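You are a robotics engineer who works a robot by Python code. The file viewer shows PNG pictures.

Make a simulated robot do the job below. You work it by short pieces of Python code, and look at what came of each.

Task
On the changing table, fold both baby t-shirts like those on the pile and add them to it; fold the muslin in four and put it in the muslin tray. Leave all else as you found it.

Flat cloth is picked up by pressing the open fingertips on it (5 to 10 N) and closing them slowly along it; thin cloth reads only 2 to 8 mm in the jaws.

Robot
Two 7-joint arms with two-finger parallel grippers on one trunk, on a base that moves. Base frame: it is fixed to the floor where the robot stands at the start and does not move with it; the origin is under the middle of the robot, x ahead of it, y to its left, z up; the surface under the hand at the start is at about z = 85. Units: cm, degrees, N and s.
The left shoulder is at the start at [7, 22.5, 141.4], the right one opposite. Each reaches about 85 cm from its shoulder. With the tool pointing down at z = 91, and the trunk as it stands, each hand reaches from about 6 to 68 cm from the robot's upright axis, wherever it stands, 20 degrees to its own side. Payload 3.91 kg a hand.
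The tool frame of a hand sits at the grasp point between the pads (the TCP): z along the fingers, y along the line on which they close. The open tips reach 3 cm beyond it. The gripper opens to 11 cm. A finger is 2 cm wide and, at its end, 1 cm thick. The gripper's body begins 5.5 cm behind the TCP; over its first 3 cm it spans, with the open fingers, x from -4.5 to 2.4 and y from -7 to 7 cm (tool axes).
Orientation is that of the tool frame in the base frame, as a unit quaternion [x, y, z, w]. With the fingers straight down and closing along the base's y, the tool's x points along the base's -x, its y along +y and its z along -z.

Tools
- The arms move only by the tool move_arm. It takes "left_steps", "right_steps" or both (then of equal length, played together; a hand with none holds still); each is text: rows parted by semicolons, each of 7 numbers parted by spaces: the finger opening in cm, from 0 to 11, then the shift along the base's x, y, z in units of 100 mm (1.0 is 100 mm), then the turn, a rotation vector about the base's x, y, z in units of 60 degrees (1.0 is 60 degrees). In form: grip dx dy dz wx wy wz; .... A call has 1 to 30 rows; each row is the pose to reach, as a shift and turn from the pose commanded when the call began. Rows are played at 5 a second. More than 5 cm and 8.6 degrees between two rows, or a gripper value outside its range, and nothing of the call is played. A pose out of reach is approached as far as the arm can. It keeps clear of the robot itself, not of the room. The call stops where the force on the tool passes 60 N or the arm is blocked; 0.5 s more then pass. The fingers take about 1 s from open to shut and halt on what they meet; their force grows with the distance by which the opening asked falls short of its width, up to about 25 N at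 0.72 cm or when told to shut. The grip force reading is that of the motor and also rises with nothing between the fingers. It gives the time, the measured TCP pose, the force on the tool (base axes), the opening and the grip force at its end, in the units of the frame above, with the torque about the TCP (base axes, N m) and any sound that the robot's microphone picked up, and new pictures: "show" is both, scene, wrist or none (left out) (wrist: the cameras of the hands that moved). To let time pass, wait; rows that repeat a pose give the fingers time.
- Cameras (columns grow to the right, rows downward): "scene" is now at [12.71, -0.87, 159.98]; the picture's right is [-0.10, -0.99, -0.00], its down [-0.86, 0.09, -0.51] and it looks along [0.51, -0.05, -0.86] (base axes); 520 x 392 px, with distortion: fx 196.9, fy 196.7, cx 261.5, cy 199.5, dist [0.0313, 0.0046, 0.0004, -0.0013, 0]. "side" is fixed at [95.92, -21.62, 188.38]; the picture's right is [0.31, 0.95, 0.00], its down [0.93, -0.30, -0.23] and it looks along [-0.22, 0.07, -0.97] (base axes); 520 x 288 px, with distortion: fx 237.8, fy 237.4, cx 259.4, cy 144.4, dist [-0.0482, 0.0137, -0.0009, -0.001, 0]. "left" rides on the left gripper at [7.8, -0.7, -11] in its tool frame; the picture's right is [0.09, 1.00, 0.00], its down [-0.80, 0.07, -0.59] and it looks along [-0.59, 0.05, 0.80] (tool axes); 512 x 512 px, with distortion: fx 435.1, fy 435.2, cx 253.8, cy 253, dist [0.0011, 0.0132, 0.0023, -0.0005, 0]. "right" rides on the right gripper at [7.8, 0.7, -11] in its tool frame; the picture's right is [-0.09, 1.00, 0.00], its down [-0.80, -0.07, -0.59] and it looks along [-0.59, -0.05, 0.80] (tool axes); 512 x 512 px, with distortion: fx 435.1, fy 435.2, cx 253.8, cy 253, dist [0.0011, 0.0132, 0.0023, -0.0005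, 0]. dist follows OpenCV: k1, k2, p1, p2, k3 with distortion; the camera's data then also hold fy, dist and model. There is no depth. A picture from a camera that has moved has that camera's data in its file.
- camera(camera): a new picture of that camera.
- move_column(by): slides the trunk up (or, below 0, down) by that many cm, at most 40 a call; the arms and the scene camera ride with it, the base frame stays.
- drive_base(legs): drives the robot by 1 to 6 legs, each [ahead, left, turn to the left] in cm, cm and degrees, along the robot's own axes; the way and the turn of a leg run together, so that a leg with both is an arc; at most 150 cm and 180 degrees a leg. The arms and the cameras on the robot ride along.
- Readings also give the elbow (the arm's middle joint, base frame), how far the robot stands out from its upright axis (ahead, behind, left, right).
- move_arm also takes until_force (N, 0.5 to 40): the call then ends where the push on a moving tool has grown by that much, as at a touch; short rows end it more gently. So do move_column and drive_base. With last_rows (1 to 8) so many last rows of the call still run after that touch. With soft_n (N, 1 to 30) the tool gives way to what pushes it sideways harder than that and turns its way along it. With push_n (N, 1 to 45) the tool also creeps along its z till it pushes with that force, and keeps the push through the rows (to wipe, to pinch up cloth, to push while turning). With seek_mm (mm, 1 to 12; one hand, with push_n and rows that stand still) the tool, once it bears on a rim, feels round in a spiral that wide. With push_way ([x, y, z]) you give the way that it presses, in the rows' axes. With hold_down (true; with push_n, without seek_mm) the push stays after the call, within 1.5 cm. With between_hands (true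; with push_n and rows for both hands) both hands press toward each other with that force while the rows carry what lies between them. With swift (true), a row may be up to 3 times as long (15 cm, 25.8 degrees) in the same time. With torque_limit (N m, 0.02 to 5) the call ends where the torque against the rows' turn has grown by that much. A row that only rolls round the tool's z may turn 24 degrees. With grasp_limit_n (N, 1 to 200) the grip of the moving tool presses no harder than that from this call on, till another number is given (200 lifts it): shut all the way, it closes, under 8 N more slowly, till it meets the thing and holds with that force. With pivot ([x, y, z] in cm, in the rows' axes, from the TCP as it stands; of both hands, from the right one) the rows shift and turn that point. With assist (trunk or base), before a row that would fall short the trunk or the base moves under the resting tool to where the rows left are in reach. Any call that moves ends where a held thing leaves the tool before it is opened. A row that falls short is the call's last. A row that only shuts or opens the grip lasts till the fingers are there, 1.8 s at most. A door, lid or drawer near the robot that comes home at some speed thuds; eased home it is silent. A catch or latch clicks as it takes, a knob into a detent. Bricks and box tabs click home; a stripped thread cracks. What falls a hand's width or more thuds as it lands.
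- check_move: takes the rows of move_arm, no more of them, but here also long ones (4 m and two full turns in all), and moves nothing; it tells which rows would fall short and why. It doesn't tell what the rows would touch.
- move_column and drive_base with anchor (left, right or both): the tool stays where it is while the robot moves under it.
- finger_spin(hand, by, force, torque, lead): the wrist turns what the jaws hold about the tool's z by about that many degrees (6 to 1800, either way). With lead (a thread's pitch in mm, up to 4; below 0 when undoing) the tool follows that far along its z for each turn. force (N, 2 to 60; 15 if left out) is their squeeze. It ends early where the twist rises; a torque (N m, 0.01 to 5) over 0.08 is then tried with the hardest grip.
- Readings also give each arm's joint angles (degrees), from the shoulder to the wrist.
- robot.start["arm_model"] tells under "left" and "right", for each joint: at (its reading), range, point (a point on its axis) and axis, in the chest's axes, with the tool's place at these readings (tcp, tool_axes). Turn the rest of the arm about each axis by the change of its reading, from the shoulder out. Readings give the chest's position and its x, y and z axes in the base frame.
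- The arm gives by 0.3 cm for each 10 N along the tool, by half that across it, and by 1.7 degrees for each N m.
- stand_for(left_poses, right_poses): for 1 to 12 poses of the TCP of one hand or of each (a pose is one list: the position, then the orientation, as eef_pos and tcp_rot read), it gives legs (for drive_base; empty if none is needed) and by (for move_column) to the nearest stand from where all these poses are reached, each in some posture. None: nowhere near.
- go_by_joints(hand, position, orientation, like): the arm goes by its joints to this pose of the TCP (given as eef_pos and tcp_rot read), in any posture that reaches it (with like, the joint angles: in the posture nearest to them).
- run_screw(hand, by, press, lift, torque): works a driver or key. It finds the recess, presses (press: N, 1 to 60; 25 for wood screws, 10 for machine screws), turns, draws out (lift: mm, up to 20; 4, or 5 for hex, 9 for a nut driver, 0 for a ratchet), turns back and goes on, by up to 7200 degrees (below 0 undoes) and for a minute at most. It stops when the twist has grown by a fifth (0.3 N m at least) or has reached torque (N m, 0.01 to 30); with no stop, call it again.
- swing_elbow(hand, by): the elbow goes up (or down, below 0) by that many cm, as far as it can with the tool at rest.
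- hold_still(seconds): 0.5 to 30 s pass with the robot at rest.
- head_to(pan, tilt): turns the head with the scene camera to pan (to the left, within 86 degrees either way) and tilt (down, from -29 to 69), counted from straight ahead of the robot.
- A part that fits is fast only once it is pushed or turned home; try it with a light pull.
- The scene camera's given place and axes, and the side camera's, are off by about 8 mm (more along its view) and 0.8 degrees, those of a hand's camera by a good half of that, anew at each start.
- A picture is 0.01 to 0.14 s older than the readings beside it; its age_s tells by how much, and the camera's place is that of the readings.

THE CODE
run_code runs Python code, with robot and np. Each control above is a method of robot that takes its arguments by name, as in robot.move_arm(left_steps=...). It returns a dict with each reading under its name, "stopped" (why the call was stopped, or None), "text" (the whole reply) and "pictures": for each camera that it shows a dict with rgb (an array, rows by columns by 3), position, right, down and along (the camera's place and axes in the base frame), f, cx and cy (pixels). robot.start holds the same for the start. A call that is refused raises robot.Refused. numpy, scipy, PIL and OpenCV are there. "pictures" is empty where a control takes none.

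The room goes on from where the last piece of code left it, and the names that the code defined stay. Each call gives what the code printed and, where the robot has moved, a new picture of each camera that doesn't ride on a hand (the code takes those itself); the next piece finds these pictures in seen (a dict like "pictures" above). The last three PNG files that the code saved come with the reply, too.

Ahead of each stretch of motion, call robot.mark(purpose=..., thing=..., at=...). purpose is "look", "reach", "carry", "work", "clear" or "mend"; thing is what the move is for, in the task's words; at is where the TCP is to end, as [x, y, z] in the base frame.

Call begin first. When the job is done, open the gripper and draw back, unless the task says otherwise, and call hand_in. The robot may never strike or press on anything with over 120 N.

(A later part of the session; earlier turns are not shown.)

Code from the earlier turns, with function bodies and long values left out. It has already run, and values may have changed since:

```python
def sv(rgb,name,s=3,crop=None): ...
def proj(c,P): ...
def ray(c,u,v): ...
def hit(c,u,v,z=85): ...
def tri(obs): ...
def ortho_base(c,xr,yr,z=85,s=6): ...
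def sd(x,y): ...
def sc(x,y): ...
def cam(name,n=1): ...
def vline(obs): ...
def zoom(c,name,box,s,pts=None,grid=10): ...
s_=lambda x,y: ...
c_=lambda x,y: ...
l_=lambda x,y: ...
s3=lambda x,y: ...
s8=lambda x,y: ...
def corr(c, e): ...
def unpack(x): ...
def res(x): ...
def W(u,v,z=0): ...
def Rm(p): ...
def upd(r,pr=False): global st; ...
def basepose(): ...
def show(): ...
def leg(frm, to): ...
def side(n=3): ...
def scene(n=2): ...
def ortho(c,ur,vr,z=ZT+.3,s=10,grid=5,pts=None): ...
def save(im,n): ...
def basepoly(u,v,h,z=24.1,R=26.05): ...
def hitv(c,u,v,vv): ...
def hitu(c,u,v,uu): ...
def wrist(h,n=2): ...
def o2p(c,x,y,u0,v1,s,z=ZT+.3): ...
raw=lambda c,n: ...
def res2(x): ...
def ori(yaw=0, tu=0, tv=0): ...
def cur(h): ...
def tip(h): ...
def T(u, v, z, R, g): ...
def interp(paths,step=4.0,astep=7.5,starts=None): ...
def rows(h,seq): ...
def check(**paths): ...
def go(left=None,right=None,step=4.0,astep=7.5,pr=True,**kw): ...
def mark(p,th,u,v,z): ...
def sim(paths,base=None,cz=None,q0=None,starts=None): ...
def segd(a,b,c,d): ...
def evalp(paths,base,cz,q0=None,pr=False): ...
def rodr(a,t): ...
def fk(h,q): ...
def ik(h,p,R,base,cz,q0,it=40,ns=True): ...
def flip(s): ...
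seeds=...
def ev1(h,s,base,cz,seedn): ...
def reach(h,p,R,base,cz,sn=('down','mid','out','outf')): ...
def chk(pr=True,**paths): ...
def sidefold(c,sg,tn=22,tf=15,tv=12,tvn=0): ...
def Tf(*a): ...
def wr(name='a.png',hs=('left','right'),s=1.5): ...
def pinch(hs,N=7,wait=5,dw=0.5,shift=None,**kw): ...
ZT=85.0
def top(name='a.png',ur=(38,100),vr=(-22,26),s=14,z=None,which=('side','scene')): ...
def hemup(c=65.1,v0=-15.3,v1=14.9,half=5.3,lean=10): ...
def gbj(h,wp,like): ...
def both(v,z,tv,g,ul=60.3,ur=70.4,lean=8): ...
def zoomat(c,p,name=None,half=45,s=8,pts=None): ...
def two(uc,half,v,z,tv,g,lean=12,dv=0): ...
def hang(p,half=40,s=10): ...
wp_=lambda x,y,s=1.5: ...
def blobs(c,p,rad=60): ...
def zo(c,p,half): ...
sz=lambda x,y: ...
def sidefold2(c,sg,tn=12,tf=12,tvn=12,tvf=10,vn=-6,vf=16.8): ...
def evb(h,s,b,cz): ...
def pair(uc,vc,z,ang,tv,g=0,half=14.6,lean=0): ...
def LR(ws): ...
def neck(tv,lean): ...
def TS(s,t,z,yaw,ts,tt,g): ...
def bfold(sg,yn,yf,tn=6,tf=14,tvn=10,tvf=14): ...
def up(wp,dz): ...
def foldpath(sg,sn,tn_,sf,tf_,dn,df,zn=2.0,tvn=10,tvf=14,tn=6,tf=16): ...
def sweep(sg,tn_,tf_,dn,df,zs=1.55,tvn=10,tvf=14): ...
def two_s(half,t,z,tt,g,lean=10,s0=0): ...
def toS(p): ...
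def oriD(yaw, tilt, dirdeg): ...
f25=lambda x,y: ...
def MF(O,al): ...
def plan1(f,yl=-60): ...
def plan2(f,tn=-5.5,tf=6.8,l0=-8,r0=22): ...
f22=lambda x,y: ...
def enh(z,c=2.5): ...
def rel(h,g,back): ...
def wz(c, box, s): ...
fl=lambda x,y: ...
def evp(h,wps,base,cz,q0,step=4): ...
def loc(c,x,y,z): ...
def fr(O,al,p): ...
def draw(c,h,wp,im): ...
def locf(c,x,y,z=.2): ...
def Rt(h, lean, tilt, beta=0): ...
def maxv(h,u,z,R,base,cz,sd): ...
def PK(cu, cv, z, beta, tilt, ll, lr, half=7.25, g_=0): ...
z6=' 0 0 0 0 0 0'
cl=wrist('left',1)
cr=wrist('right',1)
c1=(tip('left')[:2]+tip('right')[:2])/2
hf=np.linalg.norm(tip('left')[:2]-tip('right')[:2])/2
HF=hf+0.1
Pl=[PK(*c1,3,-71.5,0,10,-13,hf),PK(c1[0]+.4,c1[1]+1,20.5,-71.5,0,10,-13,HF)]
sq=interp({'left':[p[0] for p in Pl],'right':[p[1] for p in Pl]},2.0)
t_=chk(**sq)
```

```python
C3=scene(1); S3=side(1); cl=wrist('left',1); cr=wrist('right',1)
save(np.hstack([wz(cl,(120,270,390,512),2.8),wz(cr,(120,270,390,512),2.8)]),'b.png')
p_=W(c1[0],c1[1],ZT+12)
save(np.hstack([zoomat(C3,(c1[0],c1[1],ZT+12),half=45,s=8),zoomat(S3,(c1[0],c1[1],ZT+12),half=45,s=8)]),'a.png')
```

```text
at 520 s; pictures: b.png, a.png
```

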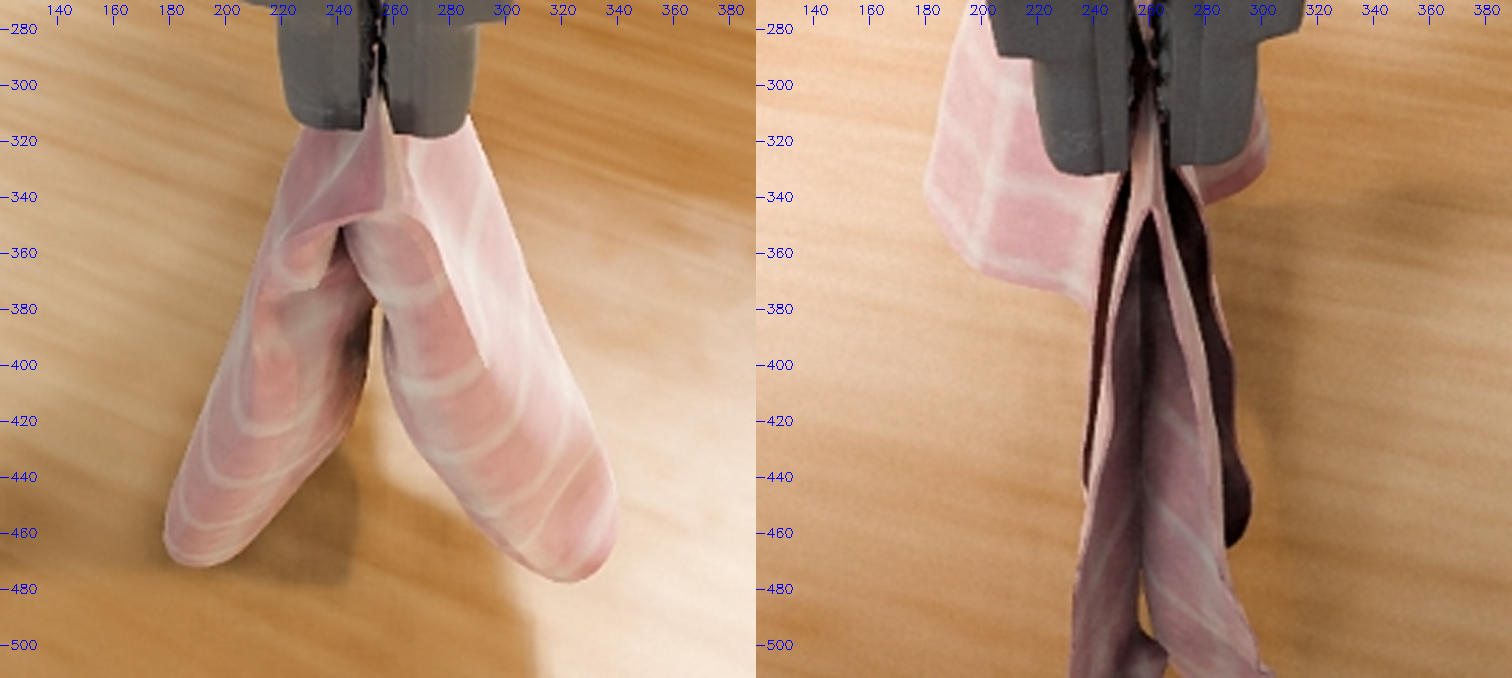

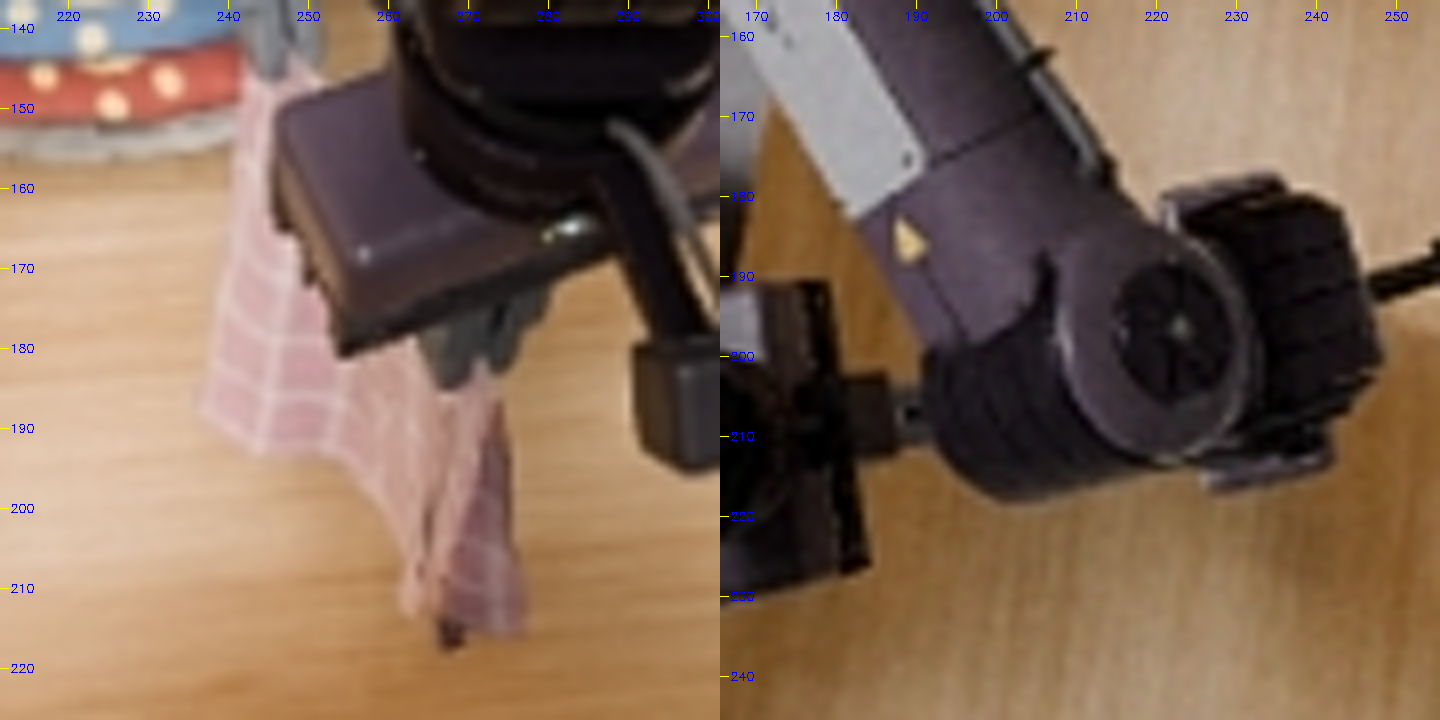

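```python
HF=7.05
Pc=[PK(104,8,25,-38,18,13,-12,HF),PK(112,19,32.5,0,50,17,-10,HF)]
Pc[1]=PK(114,22,32.5,6,55,17,-10,HF)
sq=interp({'left':[p[0] for p in Pc],'right':[p[1] for p in Pc]},3.0,6); print(len(sq['left'])); t_=chk(**sq)
if t_.startswith('every'):
    mark('carry','muslin (to the muslin tray)',121.8,31,6)
    go(left=[p[0] for p in Pc],right=[p[1] for p in Pc],step=3.0,astep=6)
```

```text
17
every row is in reach
["left joints allow a turn about the tool's z of: [180.0, -280.0]", "right joints allow a turn about the tool's z of: [150.0, -210.0]", 'stops so far: 1']
t 523.5 stopped None base uvh [ 94.1 -44.9  83.5] chest z 124.97 out [71.0, 26.0, 32.0, 53.0]
left uvz [106.56  18.73 119.1 ] w 0.18 ff 24.1 F [3.  1.7 1.3] elb [ 73.  -8. 138.] q [118, 9, -104, 86, -62, -26, 80]
right uvz [121.97  20.37 119.25] w 0.35 ff 15.7 F [-0.3 -2.2  1.8] elb [142. -26. 136.] q [126, 52, -121, 97, -33, 0, 32]
rows 17 {'left': [107.17, 21.17, 32.46], 'right': [121.22, 22.72, 32.55]} err {'left': 0.23, 'right': 0.2}
at 524 s; pictures: scene, side
```

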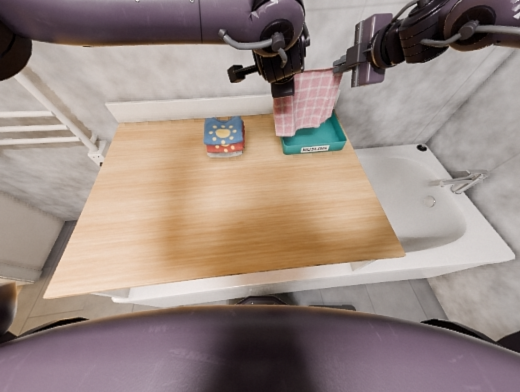

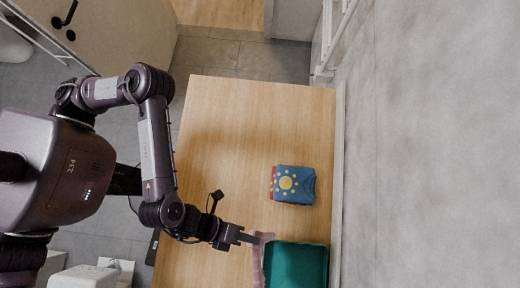

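```python
C3=scene(1); S3=side(1); cl=wrist('left',1); cr=wrist('right',1)
save(np.hstack([wz(cl,(0,150,512,512),1.5),wz(cr,(0,150,512,512),1.5)]),'b.png')
cc=(tip('left')+tip('right'))/2-[0,0,8]
save(np.hstack([zoomat(C3,cc,half=45,s=8),zoomat(S3,cc,half=45,s=8)]),'a.png')
```

```text
at 526 s; pictures: b.png, a.png
```

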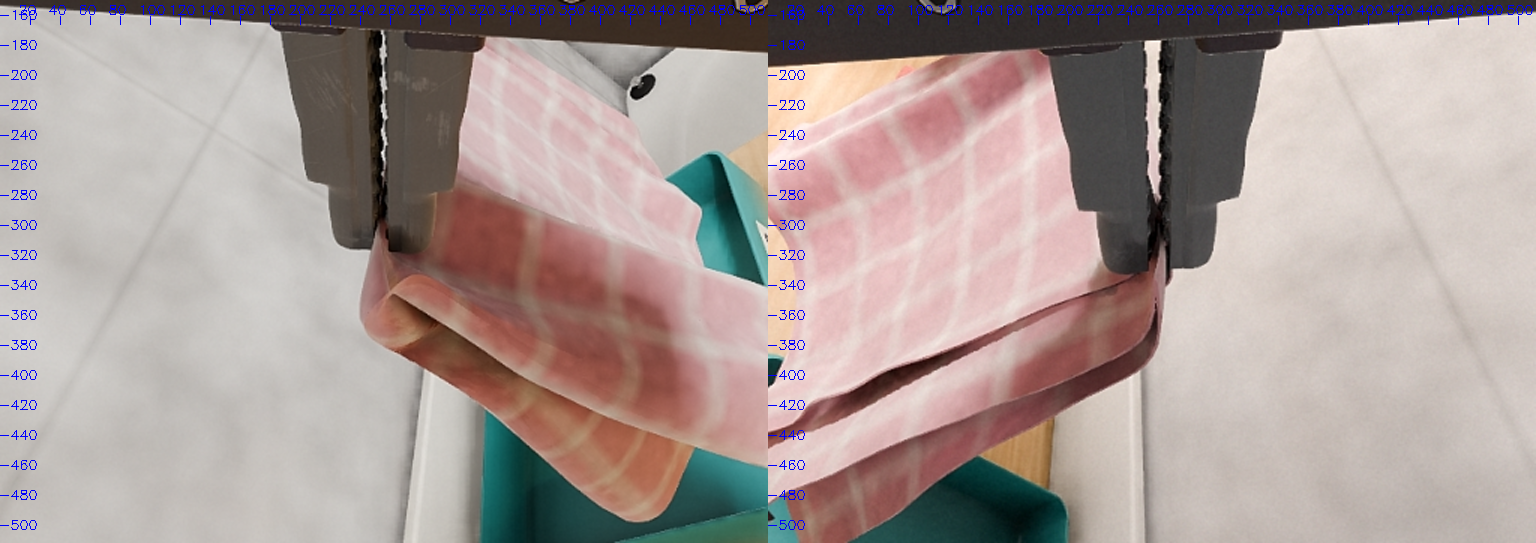

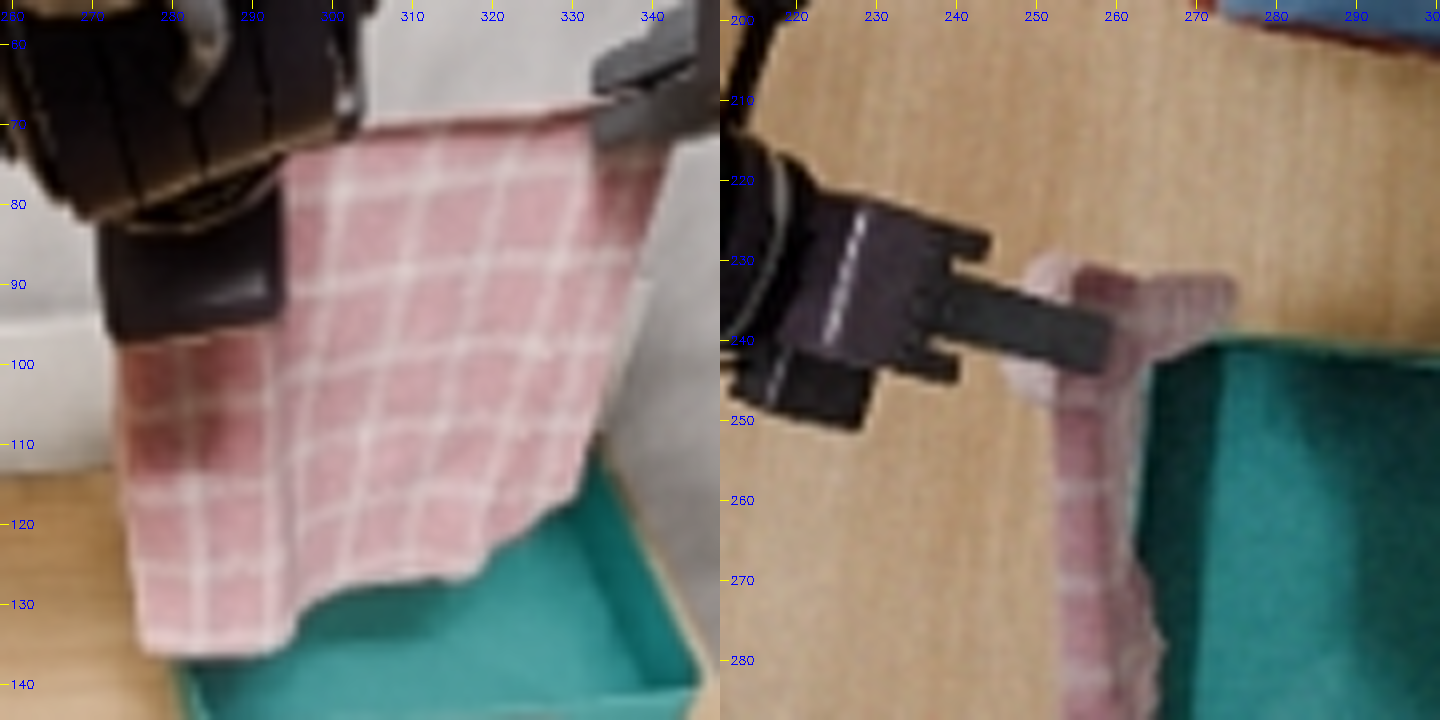

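```python
bp=basepose(); upd(robot.drive_base(legs=[leg(bp,(bp[0],bp[1],76.7))]),1)
print(basepose(),tip('left'),tip('right'))
b=basepose()
for cz_ in (110,113,116):
    print(cz_,[[maxv('left',114.6,z,Rt('left',ln,tl),b,cz_,seeds['o90']) for ln,tl in ((22,70),(22,80),(28,80))]+['|']+[maxv('right',128.6,z,Rt('right',ln,tl),b,cz_,seeds['outf']) for ln,tl in ((-6,70),(-6,80),(0,80))] for z in (20,16)])
```

```text
t 527.7 stopped None base uvh [ 94.1 -44.5  76.7] chest z 124.96 out [71.0, 26.0, 32.0, 53.0]
left uvz [113.98  16.82 119.11] w 0.18 ff 23.7 F [ 4.6 -0.2  0.9] elb [ 77.  -6. 138.] q [118, 9, -104, 86, -62, -26, 80]
right uvz [129.45  16.55 119.17] w 0.35 ff 15.4 F [-0.7 -2.5  1.2] elb [143. -32. 136.] q [126, 52, -121, 97, -33, 0, 33]
(np.float64(94.13919600907481), np.float64(-44.46994237420365), np.float64(76.73)) [114.87110979  19.16033729 117.46528112] [128.98598823  18.97287482 117.46555605]
110 [[43, 45, 45, '|', 41, 43, 43], [43, 44, 45, '|', 42, 43, 43]]
113 [[43, 44, 45, '|', 42, 43, 43], [43, 44, 44, '|', 42, 42, 43]]
116 [[43, 44, 44, '|', 42, 43, 43], [43, 44, 44, '|', 41, 42, 43]]
at 528 s; pictures: scene, side
```

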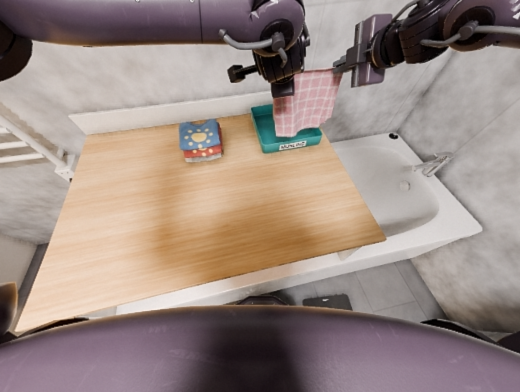

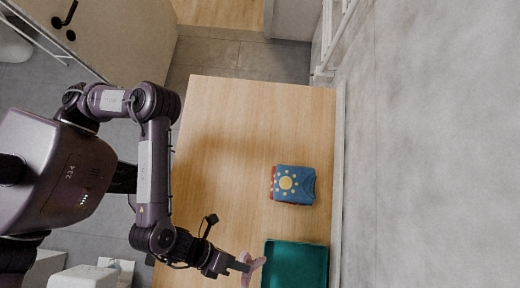

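```python
def HP(vl,zl,vr,zr,tilt,ul=114.8,ll=23,lr=-4,g_=0,sep=14.1,tr=None):
    du=np.sqrt(sep**2-(vr-vl)**2-(zr-zl)**2); be=np.degrees(np.arctan2(vr-vl,du))
    return T(ul,vl,zl,Rt('left',ll,tilt,be*.3),g_),T(ul+du,vr,zr,Rt('right',lr,tr or tilt,be*.3),g_)
Pe=[HP(41,31.8,41.5,31.8,80)]
sq=interp({'left':[p[0] for p in Pe],'right':[p[1] for p in Pe]},2.0,6); print(len(sq['left'])); t_=chk(**sq)
if t_.startswith('every'):
    go(left=[p[0] for p in Pe],right=[p[1] for p in Pe],step=2.0,astep=6)
    upd(robot.move_column(by=-11),1)
```

```text
12
every row is in reach
["left joints allow a turn about the tool's z of: [240.0, -260.0]", "right joints allow a turn about the tool's z of: [330.0, -220.0]", 'stops so far: 1']
t 534.0 stopped None base uvh [ 94.1 -44.5  76.7] chest z 125.03 out [92.0, 26.0, 29.0, 37.0]
left uvz [113.64  38.32 117.35] w 0.18 ff 24.0 F [4.1 0.7 0.5] elb [ 82.  -4. 130.] q [102, 1, -126, 46, -11, -24, 46]
right uvz [128.97  38.66 117.45] w 0.32 ff 15.8 F [-1.9 -3.8  1.2] elb [131. -16. 127.] q [96, 17, -117, 38, 1, 0, 24]
rows 12 {'left': [114.79, 41.05, 31.88], 'right': [128.74, 41.61, 31.93]} err {'left': 0.09, 'right': 0.24}
t 536.0 stopped None base uvh [ 94.1 -44.5  76.7] chest z 113.96 out [92.0, 26.0, 30.0, 37.0]
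left uvz [113.54  38.35 106.37] w 0.18 ff 24.1 F [4.3 1.6 0.6] elb [ 81.  -4. 119.] q [102, 1, -125, 46, -11, -24, 45]
right uvz [128.92  38.7  106.46] w 0.32 ff 15.7 F [-0.5 -3.4  1.9] elb [131. -16. 116.] q [96, 17, -118, 38, 1, 0, 25]
at 536 s; pictures: scene, side
```

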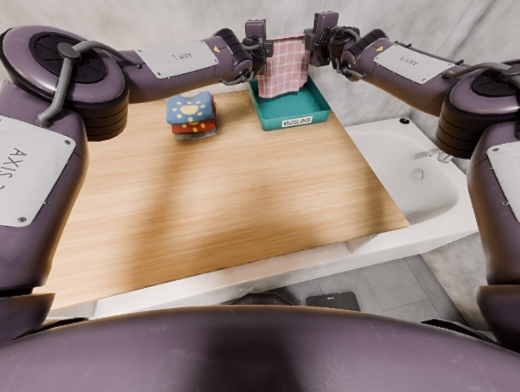

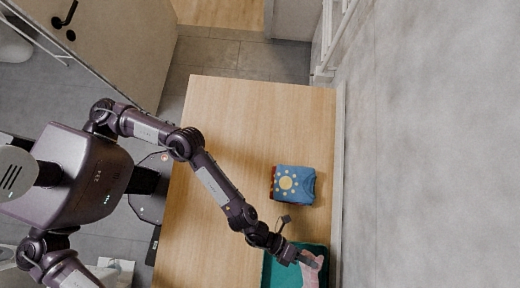

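```python
C3=scene(1); S3=side(1); cl=wrist('left',1); cr=wrist('right',1)
print(tip('left'),tip('right'))
save(np.hstack([wz(cl,(0,150,512,512),1.5),wz(cr,(0,150,512,512),1.5)]),'b.png')
cc=(tip('left')+tip('right'))/2-[0,0,10]
save(np.hstack([zoomat(C3,cc,half=36,s=10),zoomat(S3,cc,half=36,s=10)]),'a.png')
```

```text
[114.68520469  41.07928017 105.90049906] [128.6867008   41.64107603 105.93645516]
at 538 s; pictures: b.png, a.png
```

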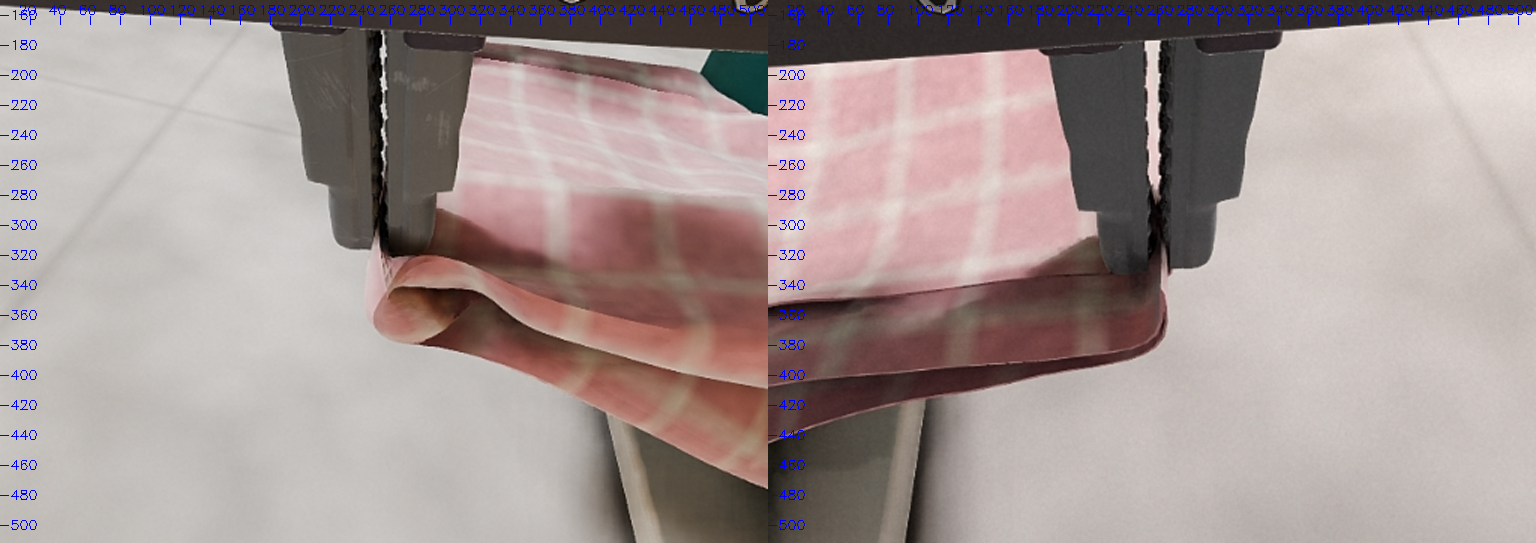

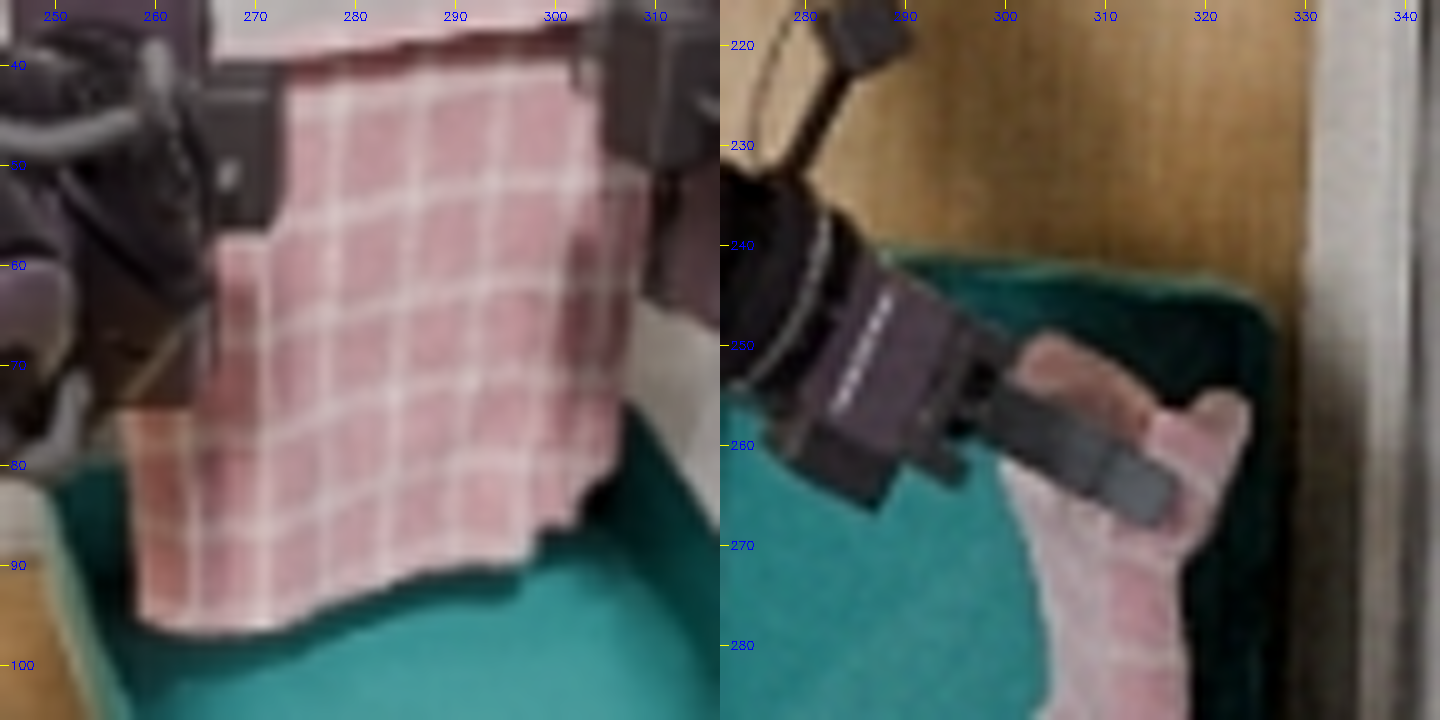

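```python
for a,b_ in (((258.6,95.5),(305,249.2)),((264,96.8),(301.5,253)),((270,96.8),(299.8,261)),((279,93),(303,272)),((286,90.7),(304.3,280))):
    p,e=tri([(C3,*a),(S3,*b_)]); print((Rm(p)-[0,0,ZT]).round(1),np.round(e,2))
for z in (3,4,5): print(z,'far foot',Rm(hit(S3,324.5,256.5,ZT+z)).round(1),'near foot',Rm(hit(S3,301.5,253,ZT+z)).round(1),Rm(hit(S3,304.3,280,ZT+z)).round(1))
print('far rim',Rm(hit(S3,327,260,ZT+4.8)).round(1),'left rim',Rm(hit(S3,305,242.5,ZT+4.8)).round(1))
print('tip px',proj(S3,W(*tip('left'))),proj(C3,W(*tip('right'))))
```

```text
[113.   40.9   3.5] [0.12 0.12]
[114.7  39.6   3.5] [0.01 0.01]
[117.4  39.2   3.5] [0.37 0.37]
[121.3  40.7   3.5] [0.32 0.32]
[124.2  41.4   3.6] [0.22 0.22]
3 far foot [115.2  48.9  88. ] near foot [114.8  39.7  88. ] [124.6  41.5  88. ]
4 far foot [115.   48.7  89. ] near foot [114.6  39.5  89. ] [124.4  41.3  89. ]
5 far foot [114.8  48.4  90. ] near foot [114.4  39.3  90. ] [124.1  41.1  90. ]
far rim [116.1  49.5  89.8] left rim [110.4  40.4  89.8]
tip px [315.5123488  265.20356375] [305.87198632  32.50768584]
at 538 s; pictures: none, as the robot has not moved
```

```python
Pa=[HP(41.1,19.0,41.8,19.2,80),HP(44.0,18.4,42.9,18.6,80,ll=25,lr=-2)]
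Pb=[HP(43.4,17.4,42.7,17.6,79,ll=25,lr=-2),HP(40.6,15.6,41,15.4,76,ll=24,lr=-3),HP(37,12,37,11.4,70)]
Pd=[HP(33.3,8.6,33.3,8.2,62,ll=21,lr=-5),HP(30.2,6.2,30.2,6.2,54,ll=20,lr=-6)]
def two(P): return dict(left=[p[0] for p in P],right=[p[1] for p in P])
sq=interp(two(Pa+Pb+Pd),1.3,5); print(len(sq['left'])); t_=chk(**sq)
```

```text
21
every row is in reach
at 538 s; pictures: scene, side
```

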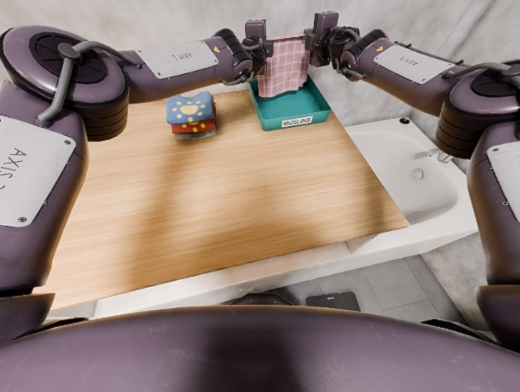

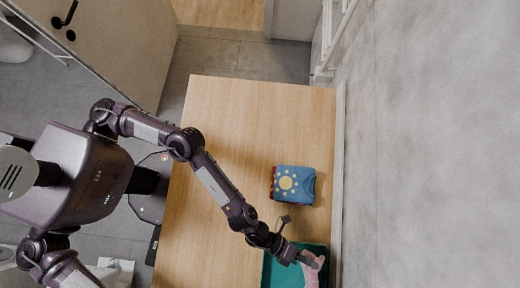

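```python
go(**two(Pa+Pb),step=1.3,astep=5)
def look():
    global C3,S3,cl,cr
    C3=scene(1); S3=side(1); cl=wrist('left',1); cr=wrist('right',1)
    save(np.hstack([wz(cl,(0,150,512,512),1.5),wz(cr,(0,150,512,512),1.5)]),'b.png')
    cc=np.array([121,38,ZT+4])
    save(np.hstack([zoomat(C3,cc,half=40,s=9),zoomat(S3,cc,half=40,s=9)]),'a.png')
look()
```

```text
["left joints allow a turn about the tool's z of: [240.0, -250.0]", "right joints allow a turn about the tool's z of: [300.0, -220.0]", 'stops so far: 1']
t 541.0 stopped None base uvh [ 94.1 -44.5  76.7] chest z 113.99 out [88.0, 26.0, 32.0, 41.0]
left uvz [113.65  34.42  97.83] w 0.18 ff 24.0 F [3.7 2.1 1.6] elb [ 79.  -3. 116.] q [96, 6, -119, 54, -15, -27, 45]
right uvz [129.12  34.09  97.32] w 0.32 ff 15.9 F [-1.4 -1.6  3.4] elb [135. -18. 116.] q [96, 25, -121, 54, -2, -5, 26]
rows 14 {'left': [114.82, 37.01, 11.88], 'right': [128.89, 36.91, 11.3]} err {'left': 0.12, 'right': 0.14}
at 541 s; pictures: scene, side, b.png, a.png
```

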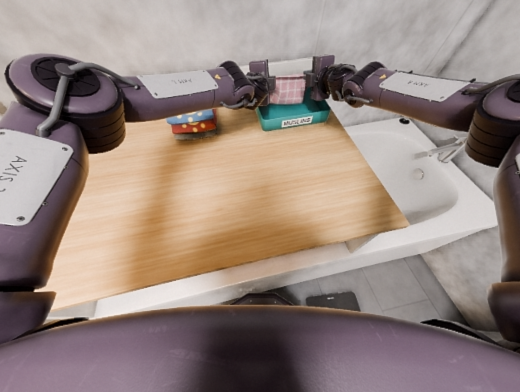

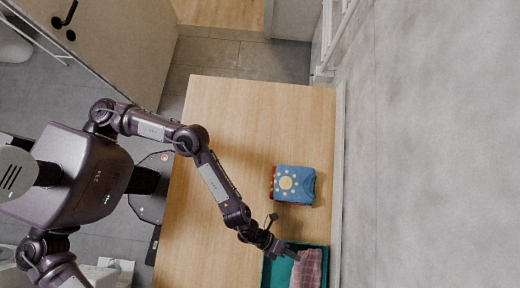

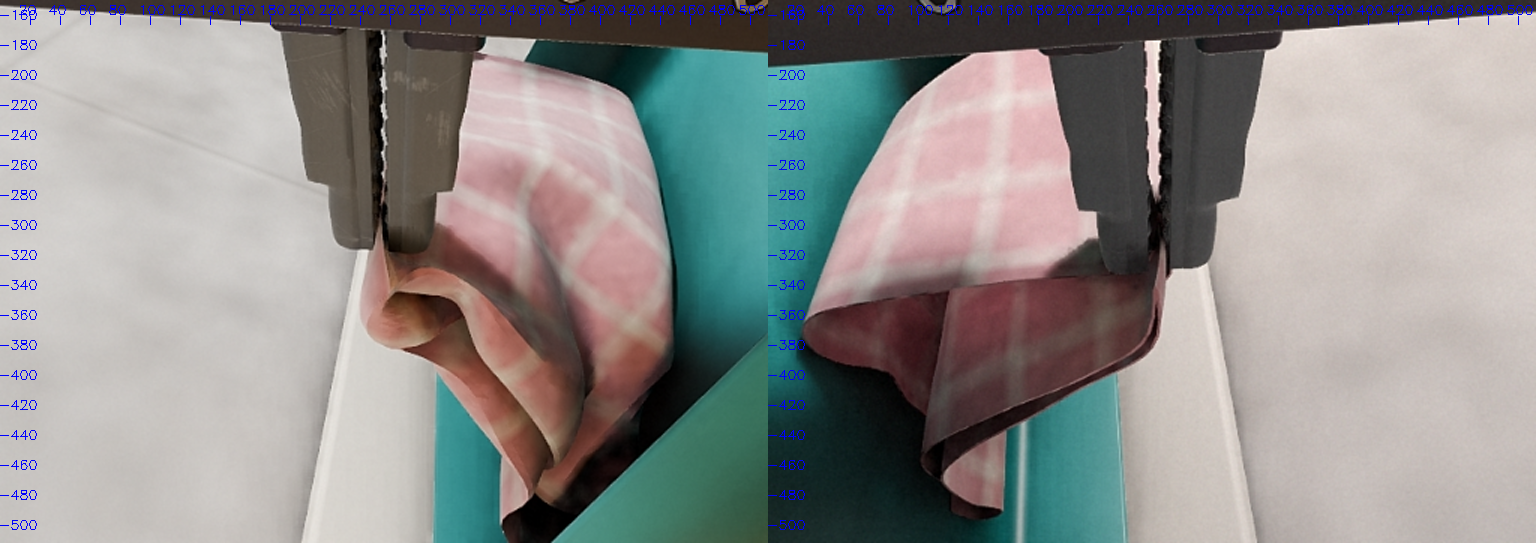

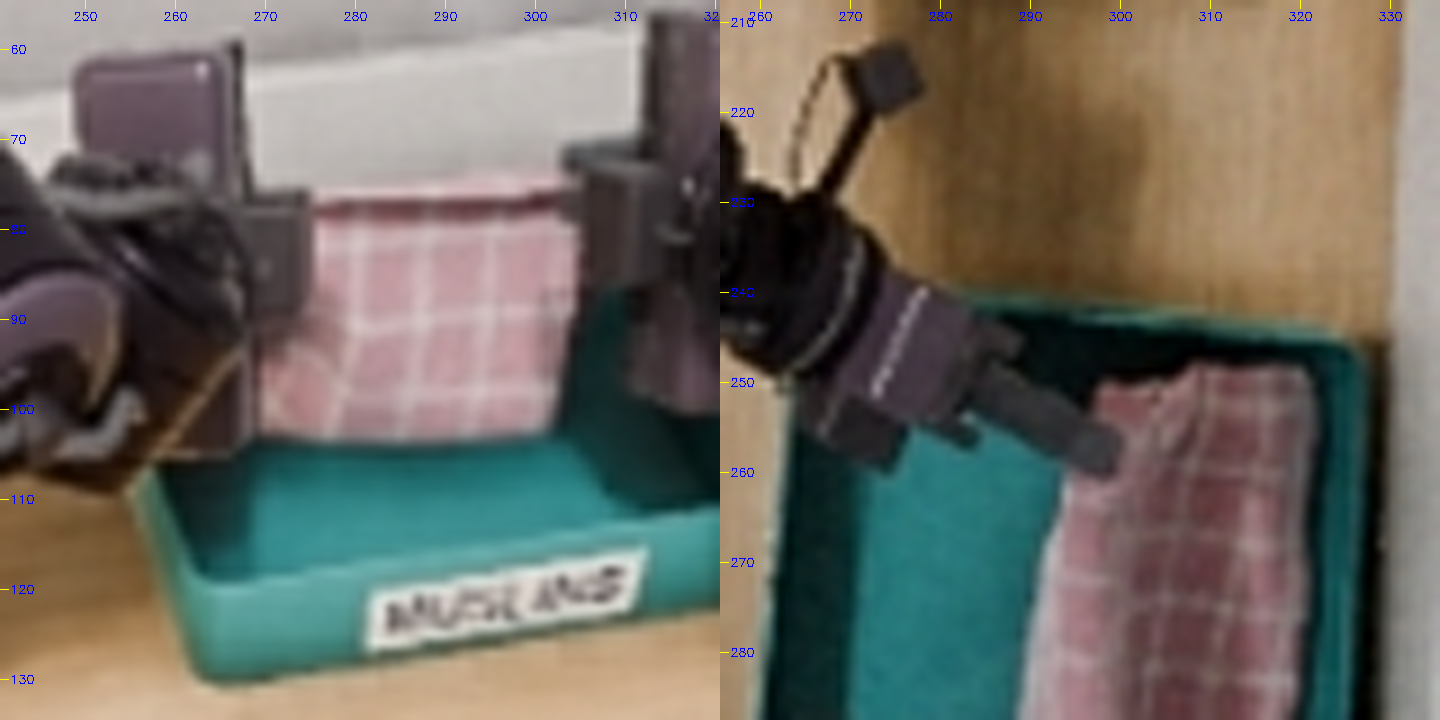

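```python
def gam(im,g_=0.5): return (255*(im/255.)**g_).astype(np.uint8)
cr3=wrist('right',4); cl3=wrist('left',4)
save(gam(wz(cr3,(0,300,290,512),5),.5),'a.png'); save(gam(wz(cl3,(230,300,512,512),5),.5),'b.png')
save(gam(ortho(side(3),(106,132),(22,52),z=ZT+1,s=30),.6),'c.png')
```

```text
at 541 s; pictures: a.png, b.png, c.png
```

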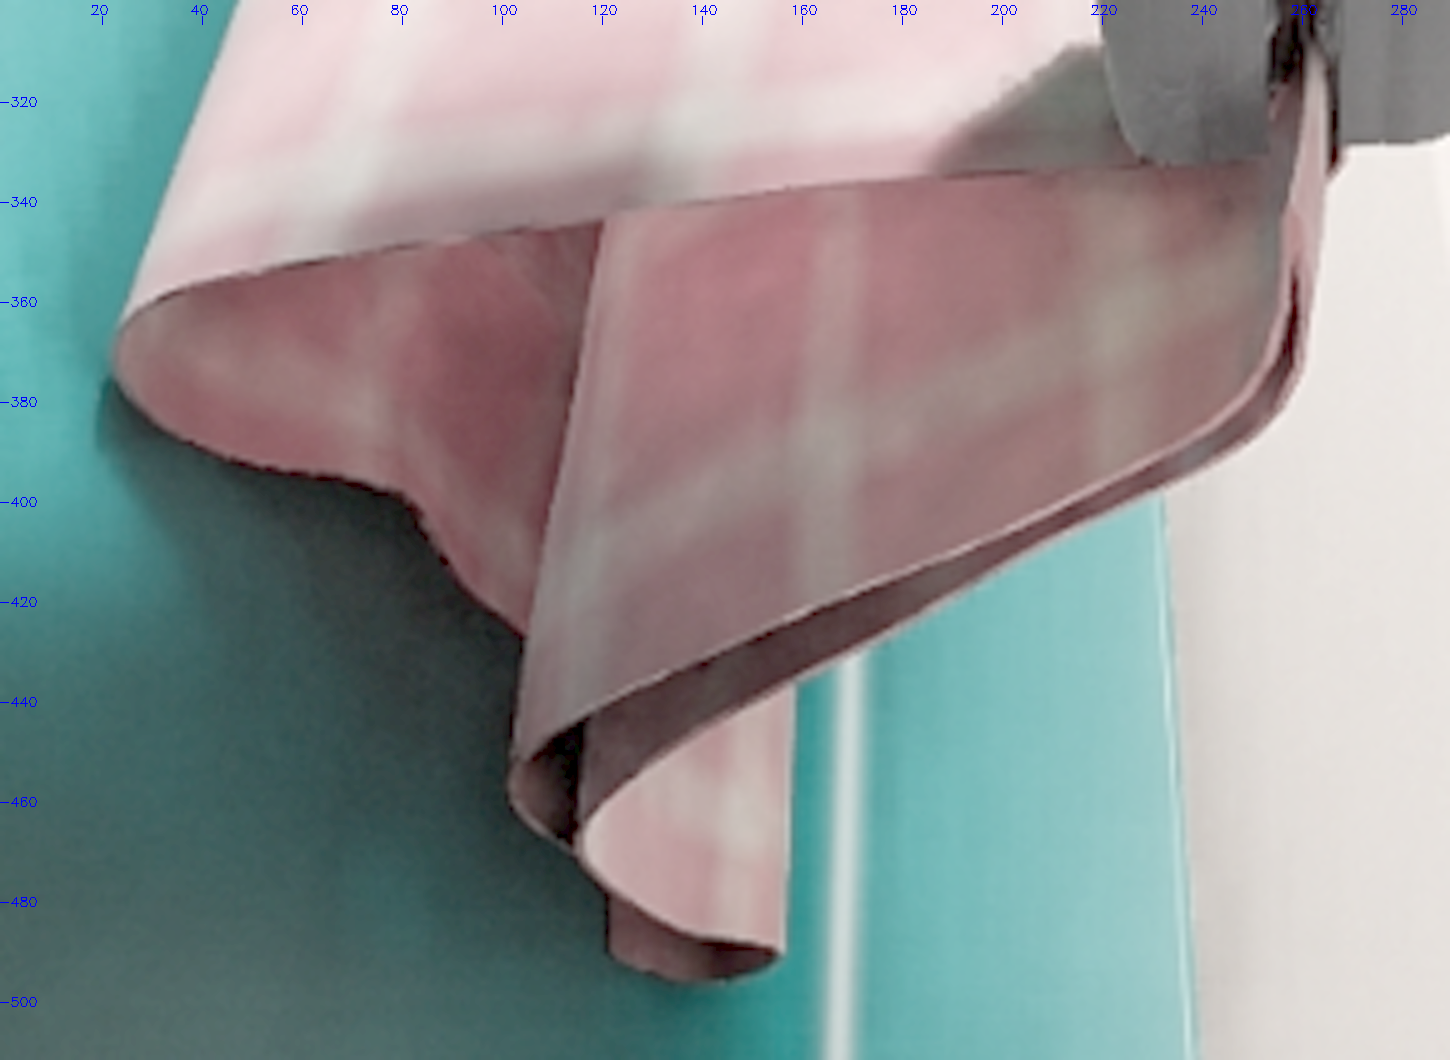

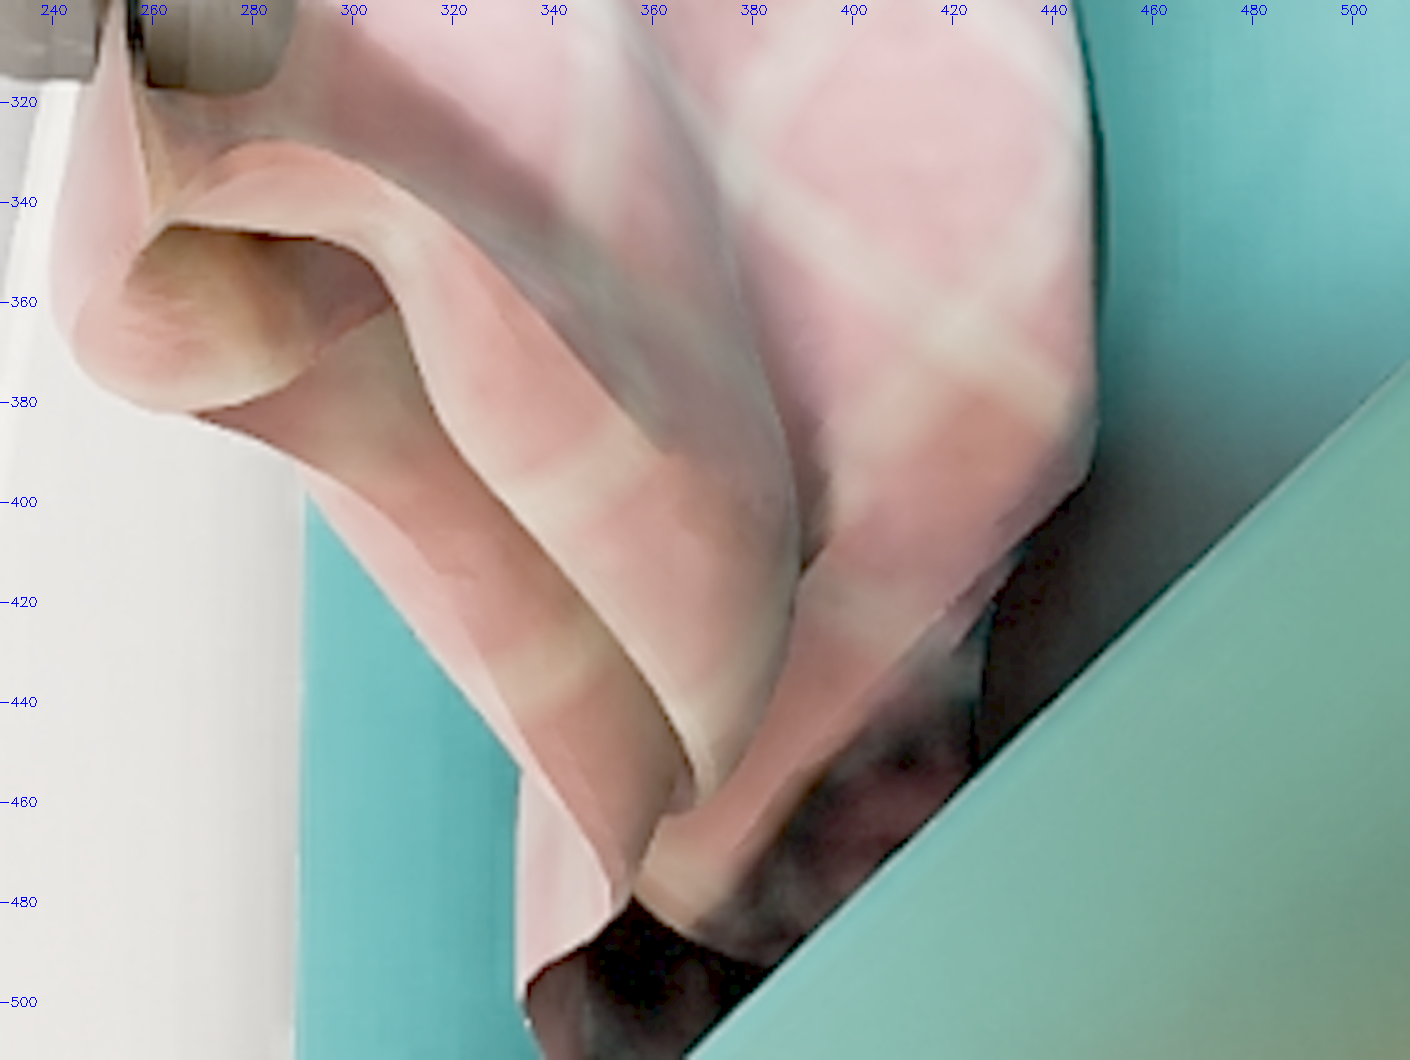

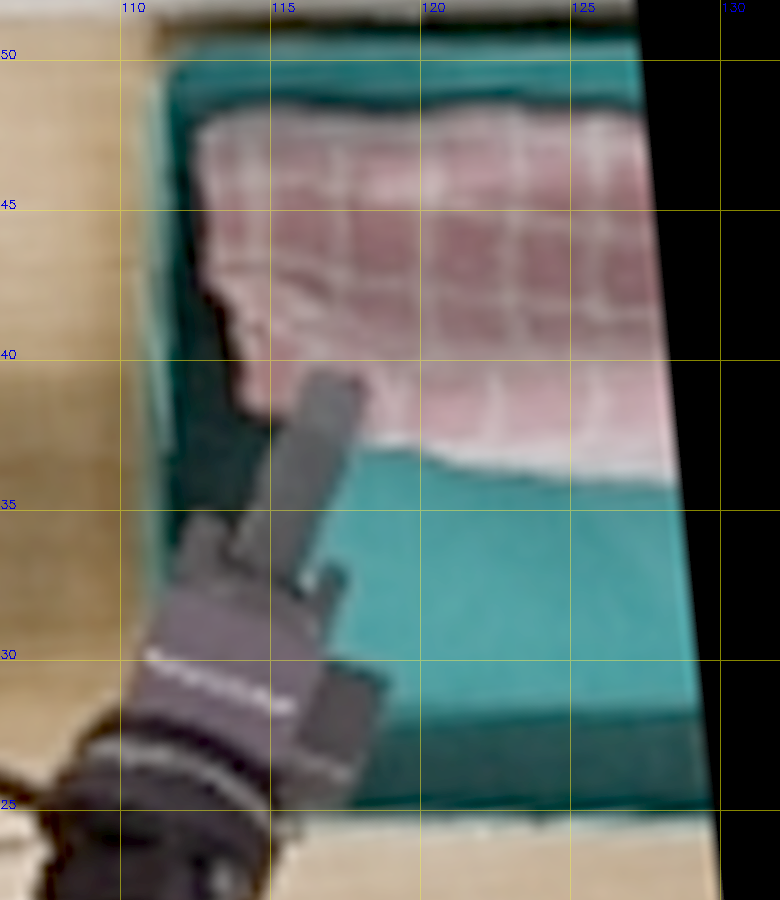

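```python
Pd=[HP(33,11.6,33,11.2,64,ll=21,lr=-5),HP(29.6,9.4,29.6,9.0,58,ll=20,lr=-6),HP(27.3,7.3,27.3,7.2,55,ll=19,lr=-7)]
sq=interp(two(Pd),1.3,5); t_=chk(**sq)
if t_.startswith('every'):
    go(**two(Pd),step=1.3,astep=5)
    look()
    save(np.hstack([gam(wz(cl,(150,180,512,512),2.1),.6),gam(wz(cr,(0,180,362,512),2.1),.6)]),'b.png')
```

```text
every row is in reach
["left joints allow a turn about the tool's z of: [260.0, -250.0]", "right joints allow a turn about the tool's z of: [280.0, -210.0]", 'stops so far: 1']
t 543.8 stopped None base uvh [ 94.1 -44.5  76.7] chest z 113.97 out [79.0, 26.0, 33.0, 48.0]
left uvz [113.84  24.89  93.9 ] w 0.18 ff 23.2 F [ 4.3  2.5 -0.7] elb [ 77.  -3. 117.] q [96, 10, -108, 71, -38, -33, 57]
right uvz [129.32  24.8   93.91] w 0.32 ff 16.0 F [-0.3 -0.5  3.2] elb [140. -23. 119.] q [104, 38, -123, 76, -16, -4, 28]
rows 10 {'left': [114.81, 27.22, 7.27], 'right': [128.96, 27.24, 7.2]} err {'left': 0.09, 'right': 0.08}
at 544 s; pictures: scene, side, a.png, b.png
```

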